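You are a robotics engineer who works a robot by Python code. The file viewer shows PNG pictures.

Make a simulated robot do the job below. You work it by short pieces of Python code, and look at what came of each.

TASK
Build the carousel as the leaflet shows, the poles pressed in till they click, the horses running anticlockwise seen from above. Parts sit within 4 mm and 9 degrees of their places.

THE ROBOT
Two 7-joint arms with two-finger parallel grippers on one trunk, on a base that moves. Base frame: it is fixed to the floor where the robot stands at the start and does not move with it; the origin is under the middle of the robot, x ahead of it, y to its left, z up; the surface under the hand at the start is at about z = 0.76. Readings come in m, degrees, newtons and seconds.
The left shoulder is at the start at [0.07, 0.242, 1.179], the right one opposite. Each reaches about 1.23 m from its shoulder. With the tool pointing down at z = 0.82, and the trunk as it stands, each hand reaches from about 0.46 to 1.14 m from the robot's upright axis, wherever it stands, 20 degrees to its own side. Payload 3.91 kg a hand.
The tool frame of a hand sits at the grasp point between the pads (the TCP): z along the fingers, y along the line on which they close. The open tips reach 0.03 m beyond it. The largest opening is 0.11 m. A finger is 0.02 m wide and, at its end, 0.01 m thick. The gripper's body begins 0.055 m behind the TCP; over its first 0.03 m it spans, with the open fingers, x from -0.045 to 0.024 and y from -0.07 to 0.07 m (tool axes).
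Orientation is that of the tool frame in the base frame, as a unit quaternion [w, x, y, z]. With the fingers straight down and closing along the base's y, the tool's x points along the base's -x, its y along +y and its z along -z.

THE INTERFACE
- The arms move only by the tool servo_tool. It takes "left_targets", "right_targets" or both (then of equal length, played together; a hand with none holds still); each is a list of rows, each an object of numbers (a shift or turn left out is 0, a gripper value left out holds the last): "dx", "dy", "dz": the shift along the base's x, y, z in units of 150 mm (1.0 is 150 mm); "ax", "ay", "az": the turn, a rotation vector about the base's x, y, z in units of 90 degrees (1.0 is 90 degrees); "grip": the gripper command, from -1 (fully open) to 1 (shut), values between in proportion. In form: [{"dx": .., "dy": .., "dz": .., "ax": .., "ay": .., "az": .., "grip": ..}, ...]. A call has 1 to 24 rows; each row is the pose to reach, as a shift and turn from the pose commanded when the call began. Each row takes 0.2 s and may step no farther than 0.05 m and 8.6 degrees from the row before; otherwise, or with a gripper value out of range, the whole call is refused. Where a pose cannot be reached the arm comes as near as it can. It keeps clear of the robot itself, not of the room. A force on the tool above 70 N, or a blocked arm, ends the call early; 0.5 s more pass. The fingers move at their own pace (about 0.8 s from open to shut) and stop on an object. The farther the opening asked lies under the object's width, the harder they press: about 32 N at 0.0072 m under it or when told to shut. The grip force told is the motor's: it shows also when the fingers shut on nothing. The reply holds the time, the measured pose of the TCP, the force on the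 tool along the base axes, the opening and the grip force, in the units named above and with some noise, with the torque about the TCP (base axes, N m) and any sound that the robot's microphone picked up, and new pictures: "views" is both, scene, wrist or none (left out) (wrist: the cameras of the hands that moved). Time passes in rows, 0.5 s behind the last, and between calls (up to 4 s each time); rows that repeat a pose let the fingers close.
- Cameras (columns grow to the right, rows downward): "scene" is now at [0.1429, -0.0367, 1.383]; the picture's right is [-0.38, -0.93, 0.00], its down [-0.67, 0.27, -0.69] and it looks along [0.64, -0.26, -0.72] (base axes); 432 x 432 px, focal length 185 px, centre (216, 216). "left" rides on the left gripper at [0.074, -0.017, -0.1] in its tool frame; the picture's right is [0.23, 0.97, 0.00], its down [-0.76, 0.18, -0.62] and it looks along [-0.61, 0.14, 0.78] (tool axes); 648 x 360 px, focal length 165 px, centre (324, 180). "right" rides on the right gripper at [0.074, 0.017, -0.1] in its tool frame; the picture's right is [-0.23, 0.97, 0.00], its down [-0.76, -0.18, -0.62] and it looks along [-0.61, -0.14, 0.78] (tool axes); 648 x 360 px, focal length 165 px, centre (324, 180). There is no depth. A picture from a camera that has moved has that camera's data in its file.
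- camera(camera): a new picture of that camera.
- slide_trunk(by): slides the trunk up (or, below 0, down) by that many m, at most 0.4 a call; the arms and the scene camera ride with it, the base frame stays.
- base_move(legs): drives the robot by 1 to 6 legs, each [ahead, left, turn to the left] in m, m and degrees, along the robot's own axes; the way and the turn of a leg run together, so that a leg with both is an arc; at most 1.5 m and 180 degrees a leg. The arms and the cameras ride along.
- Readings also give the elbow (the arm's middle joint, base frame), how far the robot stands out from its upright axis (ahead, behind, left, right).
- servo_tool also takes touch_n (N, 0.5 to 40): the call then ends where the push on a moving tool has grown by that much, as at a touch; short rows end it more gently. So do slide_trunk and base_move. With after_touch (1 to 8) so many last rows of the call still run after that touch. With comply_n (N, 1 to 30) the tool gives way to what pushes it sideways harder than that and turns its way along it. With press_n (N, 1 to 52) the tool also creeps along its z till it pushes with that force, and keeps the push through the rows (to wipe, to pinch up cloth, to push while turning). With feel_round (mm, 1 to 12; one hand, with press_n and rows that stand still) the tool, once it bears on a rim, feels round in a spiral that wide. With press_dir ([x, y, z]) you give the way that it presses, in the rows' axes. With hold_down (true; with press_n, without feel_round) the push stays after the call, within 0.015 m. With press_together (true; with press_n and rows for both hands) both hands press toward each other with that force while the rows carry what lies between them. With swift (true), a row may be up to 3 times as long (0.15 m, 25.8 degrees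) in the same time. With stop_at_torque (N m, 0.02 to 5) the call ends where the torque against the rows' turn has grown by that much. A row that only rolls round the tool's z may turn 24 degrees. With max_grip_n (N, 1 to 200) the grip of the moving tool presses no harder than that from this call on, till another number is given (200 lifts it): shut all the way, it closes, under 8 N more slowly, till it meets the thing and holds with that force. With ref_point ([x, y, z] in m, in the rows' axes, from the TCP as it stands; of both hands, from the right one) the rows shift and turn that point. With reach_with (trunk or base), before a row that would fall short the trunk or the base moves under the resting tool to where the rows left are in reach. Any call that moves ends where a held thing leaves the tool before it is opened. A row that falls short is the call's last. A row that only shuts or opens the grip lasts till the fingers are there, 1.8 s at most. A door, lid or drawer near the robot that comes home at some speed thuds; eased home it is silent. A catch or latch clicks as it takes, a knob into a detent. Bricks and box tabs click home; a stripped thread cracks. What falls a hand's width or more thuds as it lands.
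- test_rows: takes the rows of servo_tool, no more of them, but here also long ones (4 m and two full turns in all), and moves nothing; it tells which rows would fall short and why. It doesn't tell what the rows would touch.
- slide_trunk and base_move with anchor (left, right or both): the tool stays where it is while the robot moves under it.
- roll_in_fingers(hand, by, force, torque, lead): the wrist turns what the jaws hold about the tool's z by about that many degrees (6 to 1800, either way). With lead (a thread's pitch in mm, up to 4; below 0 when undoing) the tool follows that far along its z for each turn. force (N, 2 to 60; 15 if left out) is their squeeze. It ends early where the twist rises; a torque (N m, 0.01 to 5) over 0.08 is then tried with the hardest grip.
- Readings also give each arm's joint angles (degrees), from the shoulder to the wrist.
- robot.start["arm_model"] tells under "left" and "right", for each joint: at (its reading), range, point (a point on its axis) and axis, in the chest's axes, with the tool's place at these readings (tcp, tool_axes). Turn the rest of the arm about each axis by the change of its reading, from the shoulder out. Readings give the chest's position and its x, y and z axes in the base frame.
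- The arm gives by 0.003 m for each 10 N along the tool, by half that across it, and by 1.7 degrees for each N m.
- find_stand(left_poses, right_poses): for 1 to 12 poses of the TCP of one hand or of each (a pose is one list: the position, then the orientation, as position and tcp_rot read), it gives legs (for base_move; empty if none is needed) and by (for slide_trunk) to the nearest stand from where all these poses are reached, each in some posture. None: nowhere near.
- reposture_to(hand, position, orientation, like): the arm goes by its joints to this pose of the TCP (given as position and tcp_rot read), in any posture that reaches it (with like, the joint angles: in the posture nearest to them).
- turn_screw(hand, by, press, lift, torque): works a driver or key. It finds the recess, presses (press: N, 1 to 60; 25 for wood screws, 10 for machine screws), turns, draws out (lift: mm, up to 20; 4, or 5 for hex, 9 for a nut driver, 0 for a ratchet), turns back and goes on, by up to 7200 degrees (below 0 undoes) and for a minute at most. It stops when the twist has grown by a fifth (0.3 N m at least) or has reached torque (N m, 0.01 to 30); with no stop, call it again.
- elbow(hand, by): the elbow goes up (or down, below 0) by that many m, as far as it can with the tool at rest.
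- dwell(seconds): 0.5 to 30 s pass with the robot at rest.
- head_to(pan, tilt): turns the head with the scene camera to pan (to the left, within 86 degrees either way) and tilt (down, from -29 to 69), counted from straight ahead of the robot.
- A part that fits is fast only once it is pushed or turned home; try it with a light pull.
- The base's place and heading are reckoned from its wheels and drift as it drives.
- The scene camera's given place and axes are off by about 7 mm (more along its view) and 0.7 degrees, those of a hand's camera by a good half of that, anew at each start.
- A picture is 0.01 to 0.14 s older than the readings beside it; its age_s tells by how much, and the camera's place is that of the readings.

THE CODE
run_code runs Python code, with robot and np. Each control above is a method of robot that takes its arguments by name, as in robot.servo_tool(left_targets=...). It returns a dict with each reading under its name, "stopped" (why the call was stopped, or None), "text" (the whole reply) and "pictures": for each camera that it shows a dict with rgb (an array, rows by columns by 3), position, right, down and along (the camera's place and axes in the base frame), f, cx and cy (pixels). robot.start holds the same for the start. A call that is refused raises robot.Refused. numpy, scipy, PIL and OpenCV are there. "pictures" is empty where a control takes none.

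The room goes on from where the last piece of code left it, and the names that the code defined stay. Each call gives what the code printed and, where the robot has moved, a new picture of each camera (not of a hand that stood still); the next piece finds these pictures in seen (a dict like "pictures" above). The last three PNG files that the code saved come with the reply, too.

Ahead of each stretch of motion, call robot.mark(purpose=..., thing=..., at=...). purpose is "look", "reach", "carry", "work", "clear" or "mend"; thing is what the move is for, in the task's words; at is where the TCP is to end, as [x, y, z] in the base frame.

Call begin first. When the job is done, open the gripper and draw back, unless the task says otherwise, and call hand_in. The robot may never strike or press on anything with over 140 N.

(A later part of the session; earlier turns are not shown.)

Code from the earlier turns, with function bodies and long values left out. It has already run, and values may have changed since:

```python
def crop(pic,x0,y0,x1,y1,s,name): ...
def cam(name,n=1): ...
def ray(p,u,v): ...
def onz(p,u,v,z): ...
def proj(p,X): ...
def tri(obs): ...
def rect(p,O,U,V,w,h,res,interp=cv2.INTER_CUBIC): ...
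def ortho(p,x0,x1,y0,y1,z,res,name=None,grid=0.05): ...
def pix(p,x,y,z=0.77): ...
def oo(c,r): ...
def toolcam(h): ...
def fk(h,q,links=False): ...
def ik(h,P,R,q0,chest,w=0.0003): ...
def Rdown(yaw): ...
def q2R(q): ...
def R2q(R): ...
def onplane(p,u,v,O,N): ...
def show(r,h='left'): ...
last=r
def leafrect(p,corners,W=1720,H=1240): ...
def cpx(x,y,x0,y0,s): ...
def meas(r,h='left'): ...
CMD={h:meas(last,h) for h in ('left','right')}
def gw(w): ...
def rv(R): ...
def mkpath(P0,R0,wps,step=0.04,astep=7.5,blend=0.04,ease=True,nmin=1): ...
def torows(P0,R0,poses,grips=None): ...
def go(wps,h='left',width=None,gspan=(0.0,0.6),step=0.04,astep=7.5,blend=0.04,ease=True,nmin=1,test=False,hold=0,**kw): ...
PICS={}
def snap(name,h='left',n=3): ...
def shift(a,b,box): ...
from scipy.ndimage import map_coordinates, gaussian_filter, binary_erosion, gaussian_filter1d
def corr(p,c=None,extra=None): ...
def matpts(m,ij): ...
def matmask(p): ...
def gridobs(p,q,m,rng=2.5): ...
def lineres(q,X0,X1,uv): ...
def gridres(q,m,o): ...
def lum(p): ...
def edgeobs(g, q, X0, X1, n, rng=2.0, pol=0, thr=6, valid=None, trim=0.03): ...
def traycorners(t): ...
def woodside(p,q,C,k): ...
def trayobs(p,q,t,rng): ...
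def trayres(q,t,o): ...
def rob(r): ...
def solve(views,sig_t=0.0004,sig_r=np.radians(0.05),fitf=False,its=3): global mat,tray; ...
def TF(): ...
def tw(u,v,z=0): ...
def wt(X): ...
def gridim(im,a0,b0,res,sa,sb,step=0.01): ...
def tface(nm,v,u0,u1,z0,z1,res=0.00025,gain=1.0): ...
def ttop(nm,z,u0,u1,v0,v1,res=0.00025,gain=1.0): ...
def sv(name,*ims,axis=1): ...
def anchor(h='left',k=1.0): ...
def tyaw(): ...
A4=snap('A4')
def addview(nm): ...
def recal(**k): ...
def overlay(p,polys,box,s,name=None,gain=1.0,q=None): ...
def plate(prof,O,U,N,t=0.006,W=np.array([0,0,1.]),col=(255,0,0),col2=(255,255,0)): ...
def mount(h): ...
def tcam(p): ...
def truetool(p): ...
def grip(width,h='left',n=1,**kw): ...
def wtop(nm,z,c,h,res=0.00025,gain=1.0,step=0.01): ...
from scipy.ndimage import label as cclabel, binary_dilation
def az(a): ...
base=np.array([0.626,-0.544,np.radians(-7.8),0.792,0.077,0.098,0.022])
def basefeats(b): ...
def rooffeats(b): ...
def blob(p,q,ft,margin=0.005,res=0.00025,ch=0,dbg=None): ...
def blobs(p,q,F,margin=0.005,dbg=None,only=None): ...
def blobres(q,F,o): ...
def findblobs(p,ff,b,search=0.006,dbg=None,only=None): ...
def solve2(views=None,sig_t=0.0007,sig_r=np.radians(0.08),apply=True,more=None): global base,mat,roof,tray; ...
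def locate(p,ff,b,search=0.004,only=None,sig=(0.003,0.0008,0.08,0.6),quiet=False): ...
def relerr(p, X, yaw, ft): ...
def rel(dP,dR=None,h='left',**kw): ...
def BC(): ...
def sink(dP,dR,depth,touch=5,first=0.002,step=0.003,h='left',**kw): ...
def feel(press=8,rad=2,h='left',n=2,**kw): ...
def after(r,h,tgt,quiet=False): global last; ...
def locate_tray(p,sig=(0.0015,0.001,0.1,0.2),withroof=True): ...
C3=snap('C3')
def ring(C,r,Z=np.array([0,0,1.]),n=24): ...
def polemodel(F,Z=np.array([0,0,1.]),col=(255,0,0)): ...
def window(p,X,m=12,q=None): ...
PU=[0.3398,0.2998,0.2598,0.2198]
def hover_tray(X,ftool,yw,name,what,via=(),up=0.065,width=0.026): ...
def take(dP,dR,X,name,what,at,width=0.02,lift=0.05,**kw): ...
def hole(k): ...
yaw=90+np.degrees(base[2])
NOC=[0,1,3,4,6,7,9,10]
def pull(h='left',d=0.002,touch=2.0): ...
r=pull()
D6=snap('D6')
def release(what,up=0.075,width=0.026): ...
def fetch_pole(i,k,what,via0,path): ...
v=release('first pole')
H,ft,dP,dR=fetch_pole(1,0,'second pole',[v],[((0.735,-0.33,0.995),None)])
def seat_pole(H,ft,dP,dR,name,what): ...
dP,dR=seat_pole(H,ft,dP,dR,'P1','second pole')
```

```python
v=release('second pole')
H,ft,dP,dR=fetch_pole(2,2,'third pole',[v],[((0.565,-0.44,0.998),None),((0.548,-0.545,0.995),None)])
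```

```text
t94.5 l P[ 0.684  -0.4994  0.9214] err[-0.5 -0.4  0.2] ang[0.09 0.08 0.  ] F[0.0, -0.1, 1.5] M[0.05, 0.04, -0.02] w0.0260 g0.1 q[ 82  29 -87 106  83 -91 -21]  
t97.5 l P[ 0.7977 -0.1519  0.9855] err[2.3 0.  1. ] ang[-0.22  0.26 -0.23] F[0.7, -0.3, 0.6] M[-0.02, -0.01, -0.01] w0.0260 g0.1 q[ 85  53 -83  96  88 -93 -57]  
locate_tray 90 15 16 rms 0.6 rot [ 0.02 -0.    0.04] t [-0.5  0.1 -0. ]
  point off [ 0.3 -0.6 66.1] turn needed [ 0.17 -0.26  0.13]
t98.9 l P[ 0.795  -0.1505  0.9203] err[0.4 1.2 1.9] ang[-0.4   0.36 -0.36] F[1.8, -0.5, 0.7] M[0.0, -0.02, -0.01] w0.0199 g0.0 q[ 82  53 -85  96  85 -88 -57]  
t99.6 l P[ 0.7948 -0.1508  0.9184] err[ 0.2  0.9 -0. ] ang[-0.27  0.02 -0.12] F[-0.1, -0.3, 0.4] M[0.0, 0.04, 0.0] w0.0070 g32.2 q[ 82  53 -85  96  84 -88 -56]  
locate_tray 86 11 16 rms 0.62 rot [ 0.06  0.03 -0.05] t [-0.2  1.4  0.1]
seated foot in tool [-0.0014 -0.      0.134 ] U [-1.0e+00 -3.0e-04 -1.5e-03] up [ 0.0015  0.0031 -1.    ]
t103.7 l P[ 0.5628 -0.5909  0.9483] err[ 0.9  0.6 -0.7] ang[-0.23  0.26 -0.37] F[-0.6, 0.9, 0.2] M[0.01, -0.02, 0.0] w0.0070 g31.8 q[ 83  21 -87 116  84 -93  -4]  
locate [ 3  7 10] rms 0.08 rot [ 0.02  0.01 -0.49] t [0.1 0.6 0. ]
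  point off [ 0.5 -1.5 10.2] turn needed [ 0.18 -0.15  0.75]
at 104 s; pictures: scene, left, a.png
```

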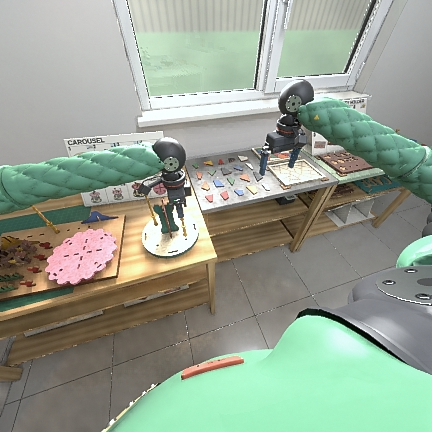

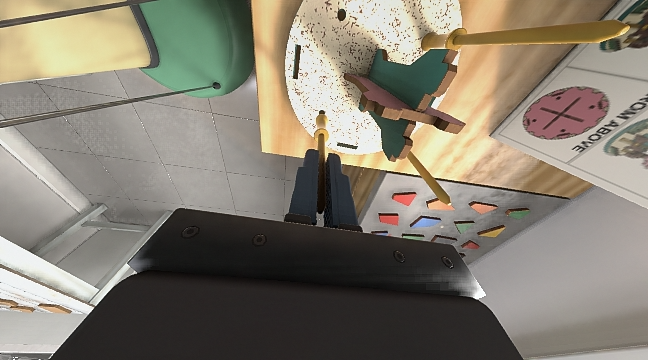

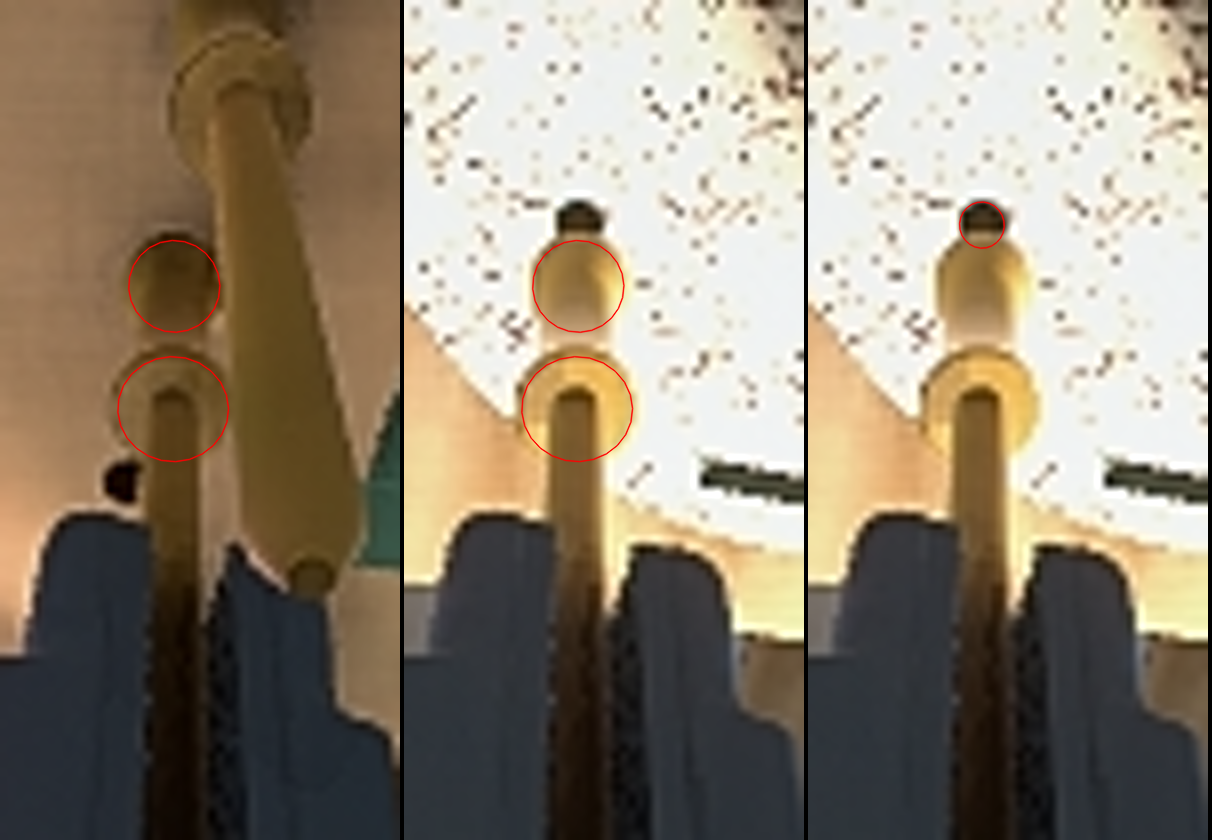

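```python
dP,dR=seat_pole(H,ft,dP,dR,'P2','third pole')
```

```text
t104.9 l P[ 0.562  -0.5896  0.9373] err[ 0.9  0.8 -1.5] ang[ 0.03 -0.27  0.01] F[0.2, 0.8, 0.3] M[0.0, -0.01, 0.01] w0.0070 g32.0 q[ 83  21 -88 116  83 -93  -2]  
locate [ 3  7 10] rms 0.11 rot [ 0.    0.01 -0.46] t [-0.8 -0.2  0.2]
  point off [ 0.2  0.5 17.1] turn needed [-0.19  0.53 -0.22]
t106.8 l P[ 0.5619 -0.5907  0.92  ] err[-0.2 -0.2  2.4] ang[-0.18  0.15 -0.06] F[-2.3, -0.3, 4.2] M[-0.13, 0.19, -0.01] w0.0070 g32.2 q[ 81  21 -89 116  82 -92  -3]  heard: snap
locate [7] rms 0.0 rot [ 0.   -0.   -0.02] t [ 0.5  1.2 -0. ]
  point off [0.5 0.2 0.1] turn needed [ 0.02  0.14 -0.7 ]
t107.5 l P[ 0.5619 -0.5908  0.92  ] err[-0.2 -0.3  0.4] ang[-0.18  0.15 -0.06] F[-2.0, -1.6, 4.1] M[-0.13, 0.24, -0.02] w0.0070 g31.8 q[ 81  21 -89 116  82 -92  -3]  
  rose by 0.0 mm
at 108 s; pictures: scene, left, a.png
```

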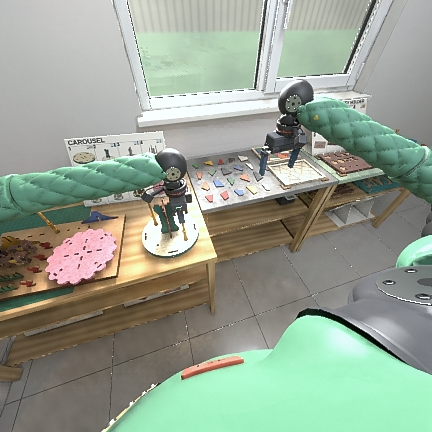

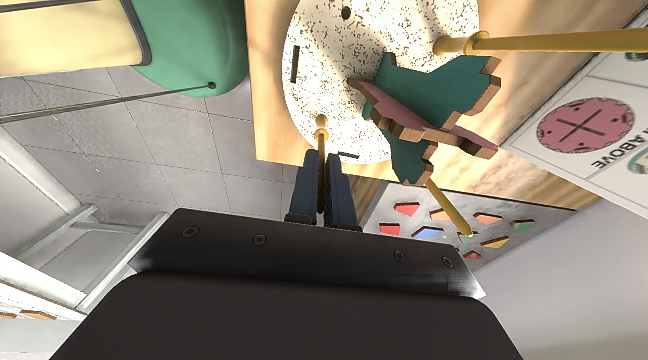

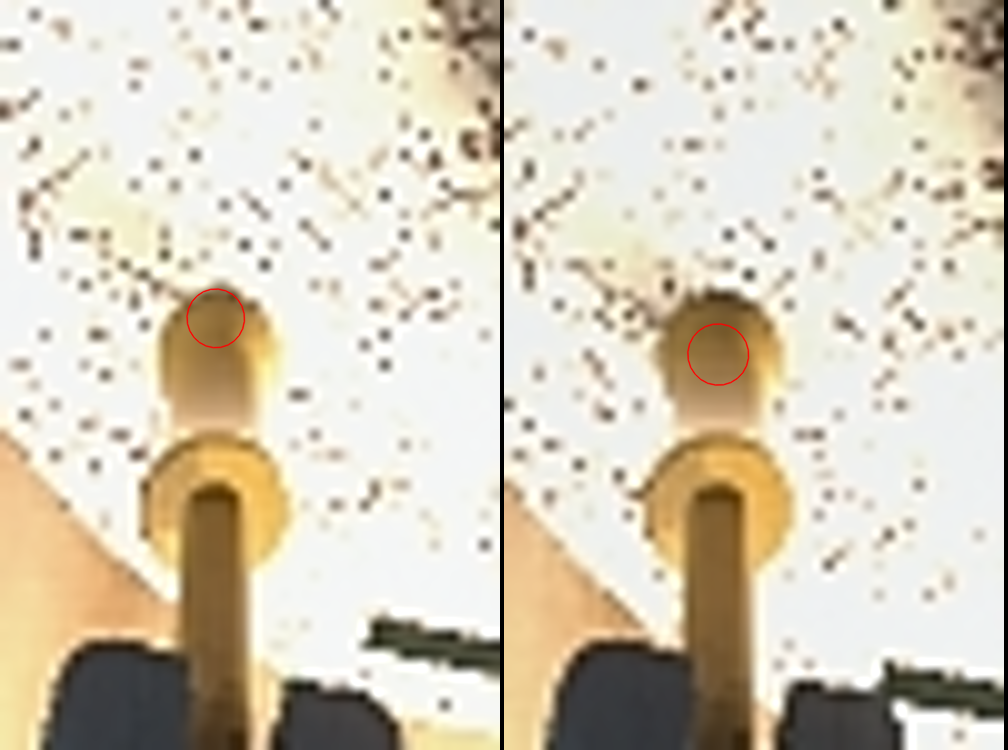

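```python
def pull(h='left',d=0.004):
    P,R=CMD[h]; z0=meas(last,h)[0][2]; f0=max(0,last[h+'_contact_force'][2]); d+=max(0,z0-P[2])
    poses=[(P+[0,0,d*k/4],R) for k in (1,2,3,4)]
    r=robot.servo_tool(**{h+'_targets':torows(P,R,poses)},touch_n=2.2+f0); after(r,h,poses[-1])
    rise=meas(r,h)[0][2]-z0; print('  rose by %.1f mm'%(rise*1000)); return rise
rise=pull()
if rise<0.0012:
    v=release('third pole')
    H,ft,dP,dR=fetch_pole(3,1,'fourth pole',[v],[((0.60,-0.40,0.998),None)])
```

```text
t108.7 l P[ 0.5618 -0.5908  0.9223] err[-0.3 -0.3 -1.7] ang[-0.32  0.48 -0.06] F[-0.4, 0.0, -5.4] M[-0.21, 0.32, 0.03] w0.0070 g32.1 q[ 82  21 -88 116  82 -92  -3]  
  rose by 2.3 mm
at 109 s; pictures: scene
```

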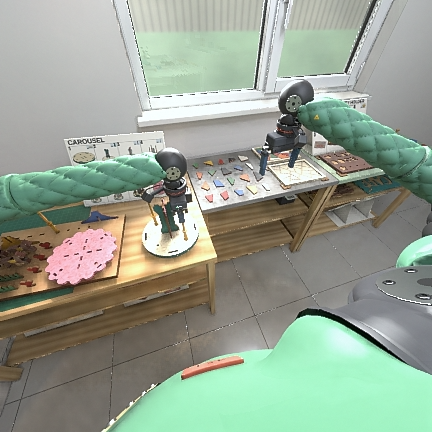

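```python
rel([0,0,-0.0045],step=0.0025)
p=snap('P2d'); locate(p,basefeats,base,only=NOC,search=0.003); _=relerr(p,H,yaw,ft)
v=release('third pole')
H,ft,dP,dR=fetch_pole(3,1,'fourth pole',[v],[((0.60,-0.40,0.998),None)])
```

```text
t109.8 l P[ 0.5616 -0.5904  0.9201] err[-0.5  0.1  0.6] ang[-0.18  0.15 -0.06] F[-1.5, -0.8, 3.7] M[-0.13, 0.23, -0.01] w0.0070 g32.0 q[ 81  21 -88 116  82 -92  -3]  
locate [3 7] rms 0.08 rot [ 0.   -0.   -0.65] t [ 0.5  1.6 -0.8]
  point off [ 0.  -0.1  1.1] turn needed [-0.05  0.07 -0.15]
t111.5 l P[ 0.563  -0.5897  0.9211] err[0.9 0.8 1.6] ang[-0.17  0.31 -0.06] F[-0.5, -0.1, 0.2] M[0.03, -0.02, -0.01] w0.0258 g0.1 q[ 81  21 -88 116  82 -92  -3]  
t115.2 l P[ 0.7999 -0.1119  0.9829] err[-1.9  0.5 -1.6] ang[-0.17 -0.15  0.26] F[0.3, 0.1, -0.2] M[0.02, 0.03, 0.03] w0.0258 g0.0 q[ 85  55 -83  94  87 -93 -60]  
locate_tray 109 19 16 rms 0.52 rot [0.05 0.01 0.02] t [0.2 0.9 0.2]
  point off [-0.8  0.7 63.8] turn needed [ 0.03  0.15 -0.23]
t116.4 l P[ 0.8021 -0.1121  0.9193] err[-0.9  1.1 -1.4] ang[ 0.14 -0.   -0.09] F[0.7, 0.6, -0.9] M[0.02, -0.02, -0.01] w0.0200 g0.1 q[ 81  54 -84  94  84 -88 -61]  
t116.9 l P[ 0.8026 -0.112   0.9195] err[-0.4  1.2 -1.2] ang[ 0.07  0.09 -0.09] F[-0.4, -0.1, 0.8] M[0.0, 0.04, -0.01] w0.0068 g32.5 q[ 81  54 -84  93  84 -89 -61]  
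locate_tray 104 13 14 rms 0.64 rot [ 0.06  0.02 -0.09] t [-0.1  2.1  0.6]
seated foot in tool [-1.000e-04 -7.000e-04  1.346e-01] U [-1.      0.0054 -0.0029] up [ 0.0028 -0.0043 -1.    ]
t120.7 l P[ 0.5769 -0.4837  0.9473] err[ 0.  -1.2 -1.7] ang[-0.1  -0.24 -0.05] F[-0.3, 0.2, -0.9] M[0.0, 0.03, 0.03] w0.0068 g32.3 q[ 82  33 -86 121  84 -93 -10]  
locate [1 7] rms 0.01 rot [-0.   -0.   -0.37] t [ 0.6 -0.4 -0. ]
  point off [ 1.  -1.3  8.2] turn needed [0.07 0.17 0.47]
at 121 s; pictures: scene, left, a.png
```

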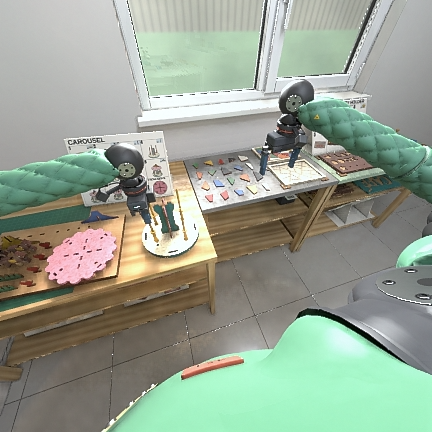

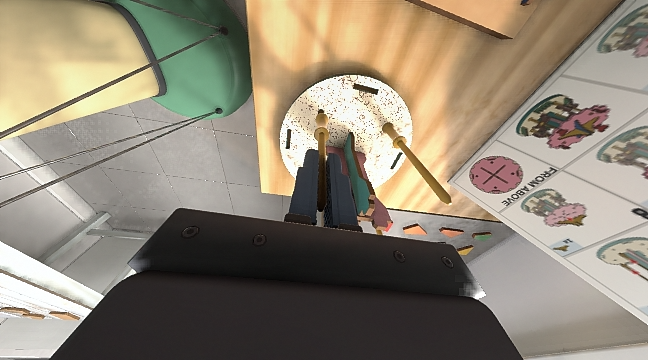

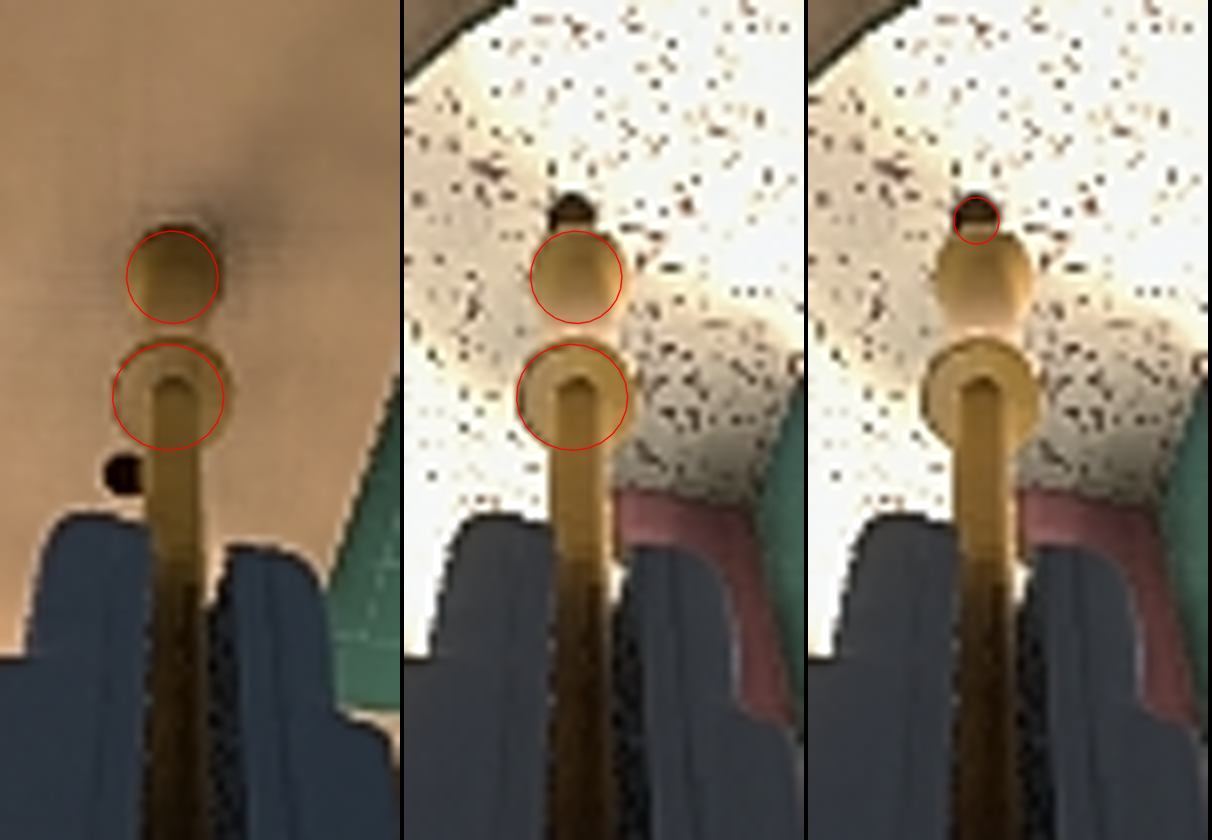

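```python
from scipy.ndimage import binary_opening
def blob(p,q,ft,margin=0.005,res=0.00025,ch=0,dbg=None):
    C,a,hl,hw,kind=ft; U=az(a); V=az(a+np.pi/2); L=hl+margin; W=hw+margin
    cs=np.array([C+s*(hl+0.001)*U+t*(hw+0.001)*V for s in (-1,1) for t in (-1,1)])
    if ((cs-q['position'])@q['along']).min()<0.02: return None
    uv=proj(q,cs); H_,W_=p['rgb'].shape[:2]
    if uv.min()<0 or uv[:,0].max()>W_-1 or uv[:,1].max()>H_-1: return None
    aa,bb=np.meshgrid(np.arange(-L,L+1e-9,res),np.arange(-W,W+1e-9,res)); X=C+aa[...,None]*U+bb[...,None]*V; uv=proj(q,X)
    g=map_coordinates(p['rgb'][...,ch].astype(float),[uv[...,1],uv[...,0]],order=1,mode='nearest')
    hi=np.percentile(g,75); lo=np.percentile(g,6)
    if hi-lo<45: return None
    yy,xx=np.mgrid[-5:6,-5:6]
    m=binary_opening(np.pad(g<lo+0.5*(hi-lo),6,mode='edge'),xx**2+yy**2<=26)[6:-6,6:-6]; lab,n=cclabel(m)
    if n==0: return None
    inner=(abs(aa)<hl)&(abs(bb)<hw+0.001); k=np.bincount(lab[inner&m],minlength=2)[1:].argmax()+1; m=lab==k
    if m[0].any() or m[-1].any() or m[:,0].any() or m[:,-1].any(): return None
    ar=m.sum()*res*res/(hl*hw*(np.pi if kind=='c' else 4))
    w=np.clip((lo+0.8*(hi-lo)-g)/(0.45*(hi-lo)),0,1)*binary_dilation(m,iterations=3)
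    dims=np.sqrt((16 if kind=='c' else 12)*np.cov(np.c_[aa.ravel(),bb.ravel()].T,aweights=w.ravel()).diagonal())
    if dbg is not None: dbg.append((kind,round(float(ar),2),np.round(dims*1000,1)))
    if not 0.62<ar<1.5 or abs(dims[0]-2*hl)>0.0022 or abs(dims[1]-2*hw)>0.0022: return None
    return proj(q,(X*w[...,None]).sum((0,1))/w.sum())
for n in ['P3_a','P2d','P2c','P1c','D5','D4']:
    d=[]; p=PICS[n]; print(n,findblobs(p,basefeats,base,0.002,d,only=NOC)[:,0],d)
def pull(h='left'):
    P,R=CMD[h]; z0=meas(last,h)[0][2]; f0=max(0,last[h+'_contact_force'][2]); d=0.0022+max(0,z0-P[2])
    poses=[(P+[0,0,d*k/3],R) for k in (1,2,3,3)]
    r=robot.servo_tool(**{h+'_targets':torows(P,R,poses)},touch_n=1.8+f0); after(r,h,poses[-1])
    rise=meas(r,h)[0][2]-z0; print('  rose by %.1f mm'%(rise*1000)); return rise
ft[1]=0.0002
p=PICS['P3_a']; locate(p,basefeats,base,only=NOC); dP,dR=relerr(p,H+[0,0,0.018],yaw,ft)
dP,dR=seat_pole(H,ft,dP,dR,'P3','fourth pole')
```

```text
P3_a [1. 4. 7.] [('c', 1.85, array([16.1, 13.5])), ('r', 0.98, array([36.9,  6.9])), ('r', 1.09, array([36.5,  7.6])), ('r', 0.98, array([37. ,  6.8]))]
P2d [3. 7.] [('c', 1.22, array([10.3, 10.2])), ('r', 1.06, array([37.5,  7.2]))]
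P2c [3. 7.] [('c', 1.23, array([10.4, 10.3])), ('r', 1.05, array([37.2,  7.1]))]
P1c [3. 4. 7.] [('c', 2.11, array([14.4, 13.8])), ('c', 1.17, array([10. , 10.3])), ('r', 1.09, array([36.9,  7.4])), ('r', 1.01, array([36.9,  7. ]))]
D5 [ 1. 10.] [('r', 1.04, array([37. ,  7.1])), ('c', 1.96, array([13.2, 14. ])), ('r', 0.94, array([36.2,  6.7]))]
D4 [ 0.  1. 10.] [('c', 1.13, array([9.8, 9.9])), ('r', 1.06, array([37.1,  7.2])), ('r', 0.96, array([36.4,  6.8]))]
locate [1 7] rms 0.01 rot [-0.   -0.   -0.36] t [ 0.6 -0.4 -0. ]
  point off [ 1.8 -1.4  8.2] turn needed [0.07 0.17 0.47]
t121.4 l P[ 0.576  -0.4804  0.9398] err[ 0.6  0.9 -0.9] ang[-0.08 -0.33 -0.03] F[-0.4, 1.2, -0.3] M[0.01, 0.01, 0.01] w0.0068 g31.9 q[ 82  33 -86 121  83 -93 -10]  
locate [1 4 7] rms 0.02 rot [-0.01 -0.01 -0.43] t [1.4 0.  0.3]
  point off [ 1.1  0.5 19.3] turn needed [0.05 0.15 0.05]
t124.0 l P[ 0.5749 -0.4826  0.9204] err[0. 0. 0.] ang[0. 0. 0.] F[2.7, 0.4, 0.2] M[0.07, -0.07, 0.02] w0.0068 g31.9 q[ 80  33 -87 121  81 -92 -10] | STOP: stopped in row 9 (left hand): the force on the tool changed by as much as was asked; the commanded pose now lies on the row's line heard: snap
locate [1 4 7] rms 0.06 rot [ 0.01  0.02 -0.58] t [ 1.6 -0.5 -0.2]
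  point off [0.2 0.2 0. ] turn needed [-0.08  0.35  0.03]
t125.0 l P[ 0.5744 -0.4826  0.9204] err[0. 0. 0.] ang[0. 0. 0.] F[3.0, 0.4, -1.9] M[0.13, -0.08, 0.04] w0.0068 g32.4 q[ 80  33 -87 121  81 -92 -10] | STOP: stopped in row 3 (left hand): the force on the tool changed by as much as was asked; the commanded pose now lies on the row's line 
  rose by 0.0 mm
at 125 s; pictures: scene, left, a.png
```

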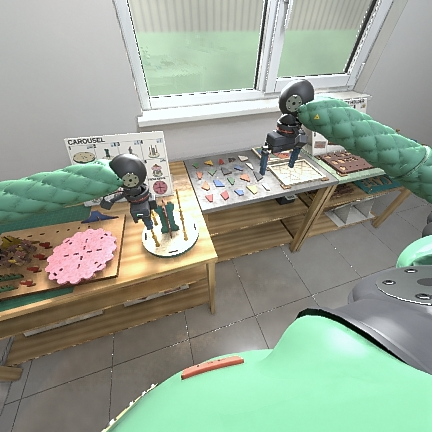

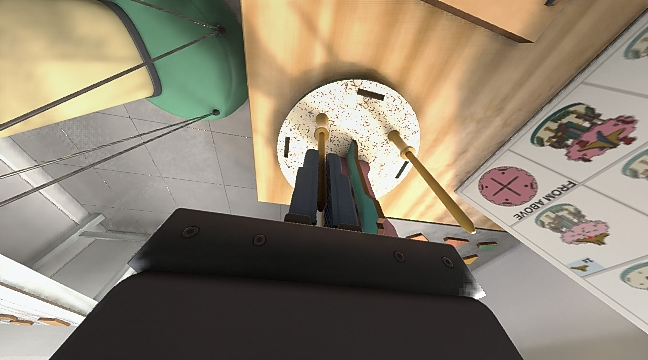

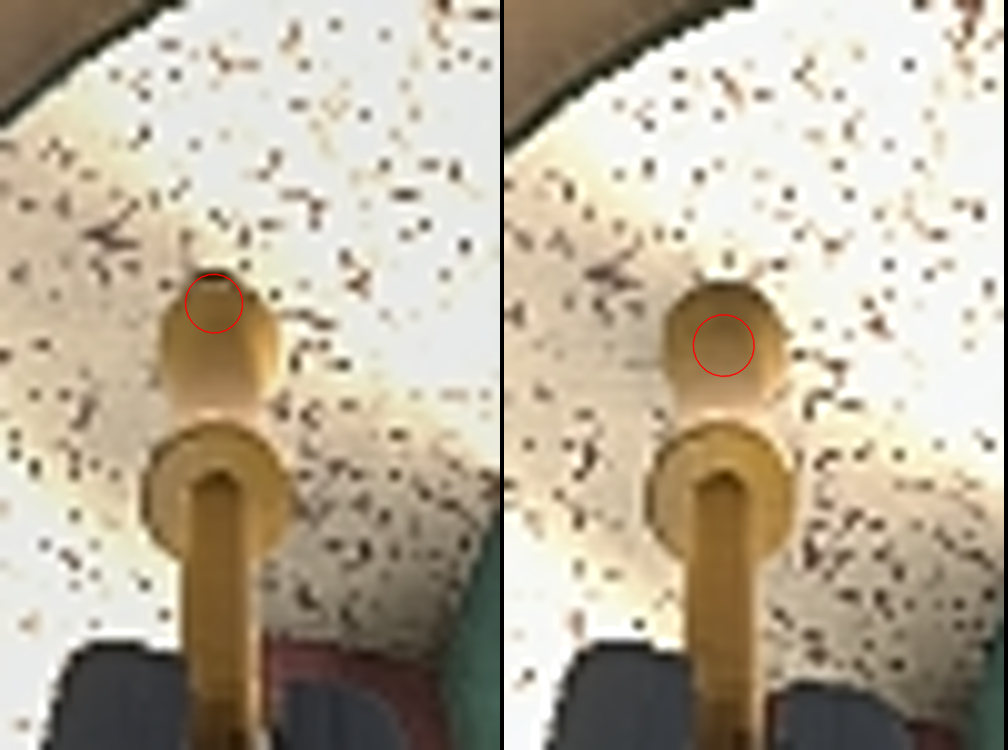

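```python
sv('a.png',ttop('A4',0,0.0,0.24,0.11,0.30,0.00028,1.4),ttop('C3',0,0.0,0.24,0.11,0.30,0.00028,1.4))
crop(A4,70,20,290,215,6,'b.png')
crop(C3,110,0,300,150,7,'c.png')
```

```text
at 125 s; pictures: a.png, b.png, c.png
```

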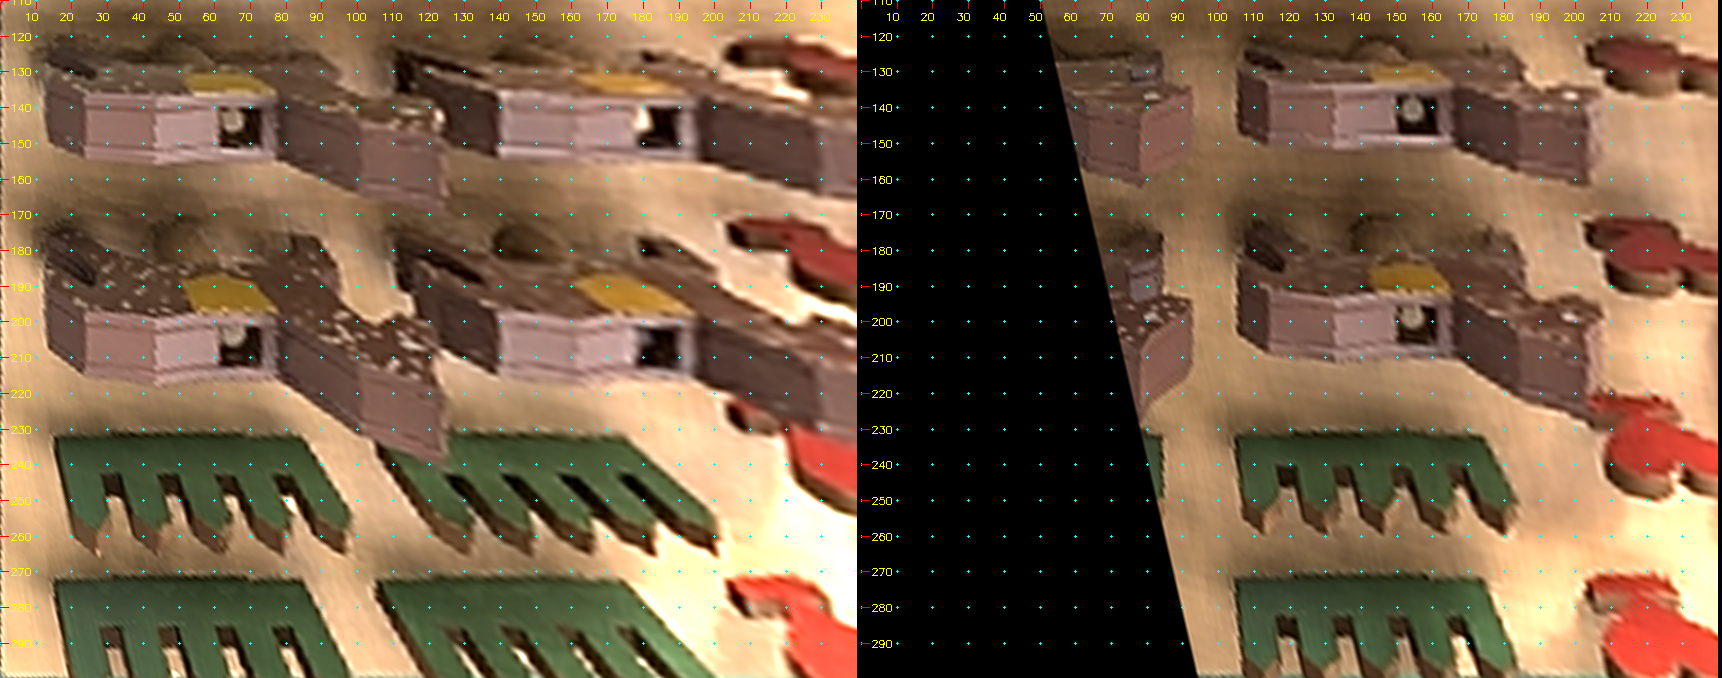

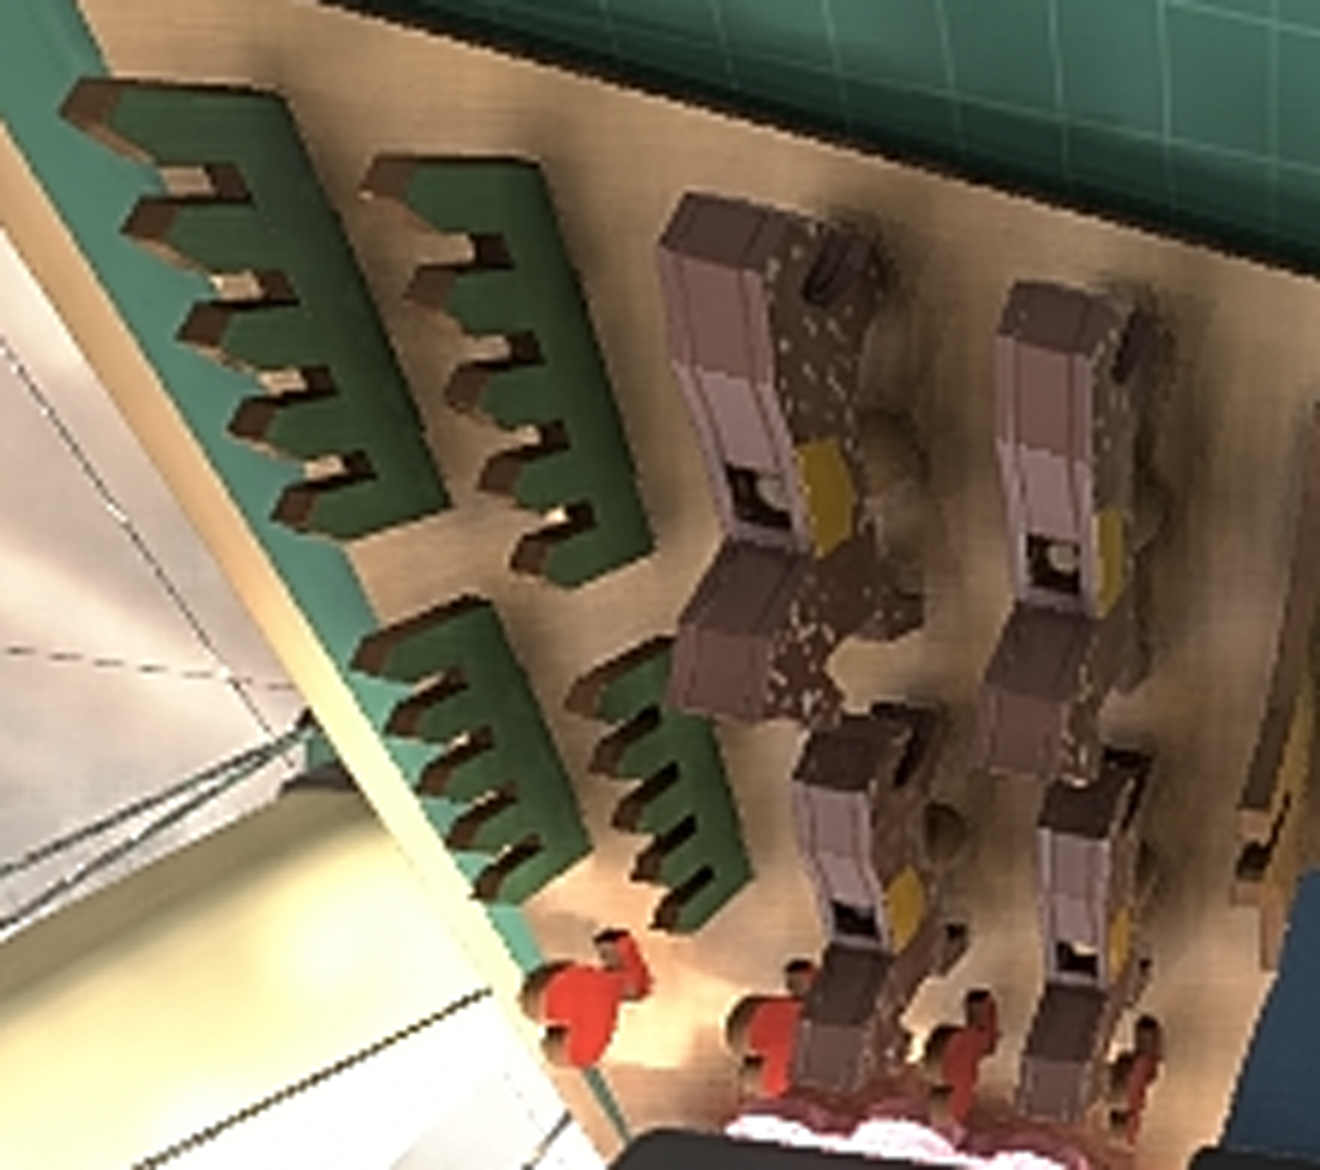

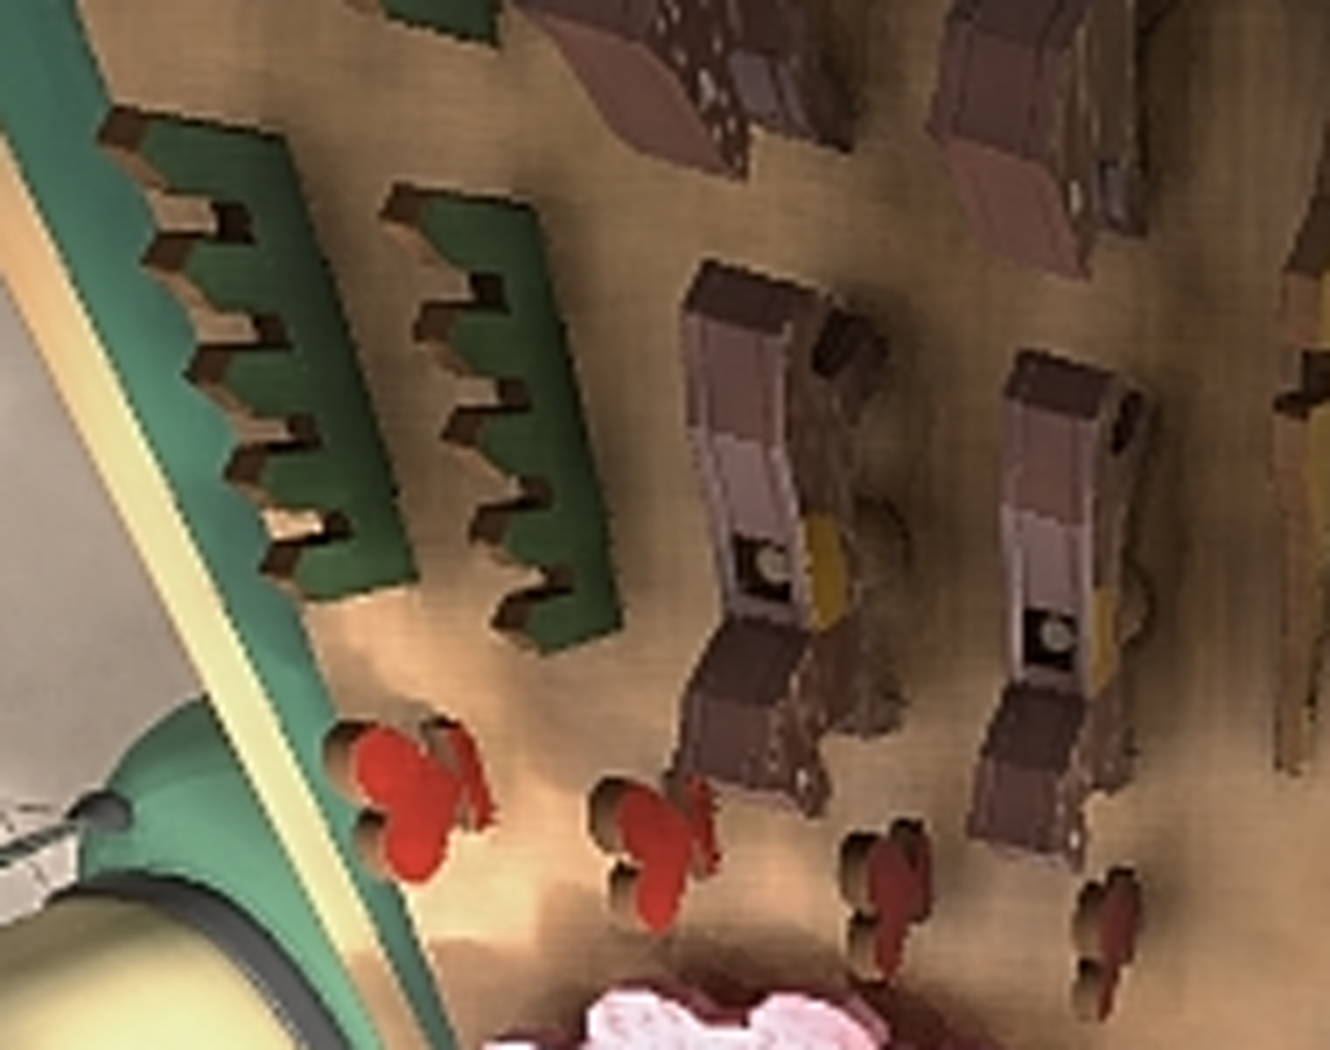

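```python
sv('a.png',tface('A4',0.2715,0.0,0.25,-0.005,0.045,res=0.00016,gain=1.4),tface('C2',0.2715,0.0,0.25,-0.005,0.045,res=0.00016,gain=1.4),tface('C2',0.2315,0.0,0.25,-0.005,0.045,res=0.00016,gain=1.4),axis=0)
sv('b.png',tface('A4',0.1715,0.0,0.25,-0.005,0.095,res=0.00016,gain=1.6),tface('C2',0.1715,0.0,0.25,-0.005,0.095,res=0.00016,gain=1.6),axis=0)
sv('c.png',*[ttop(n,0.045,0.0,0.2,0.11,0.2,0.00025,1.5) for n in ['A3','A4','C2','A2b']],axis=0)
```

```text
at 125 s; pictures: a.png, b.png, c.png
```

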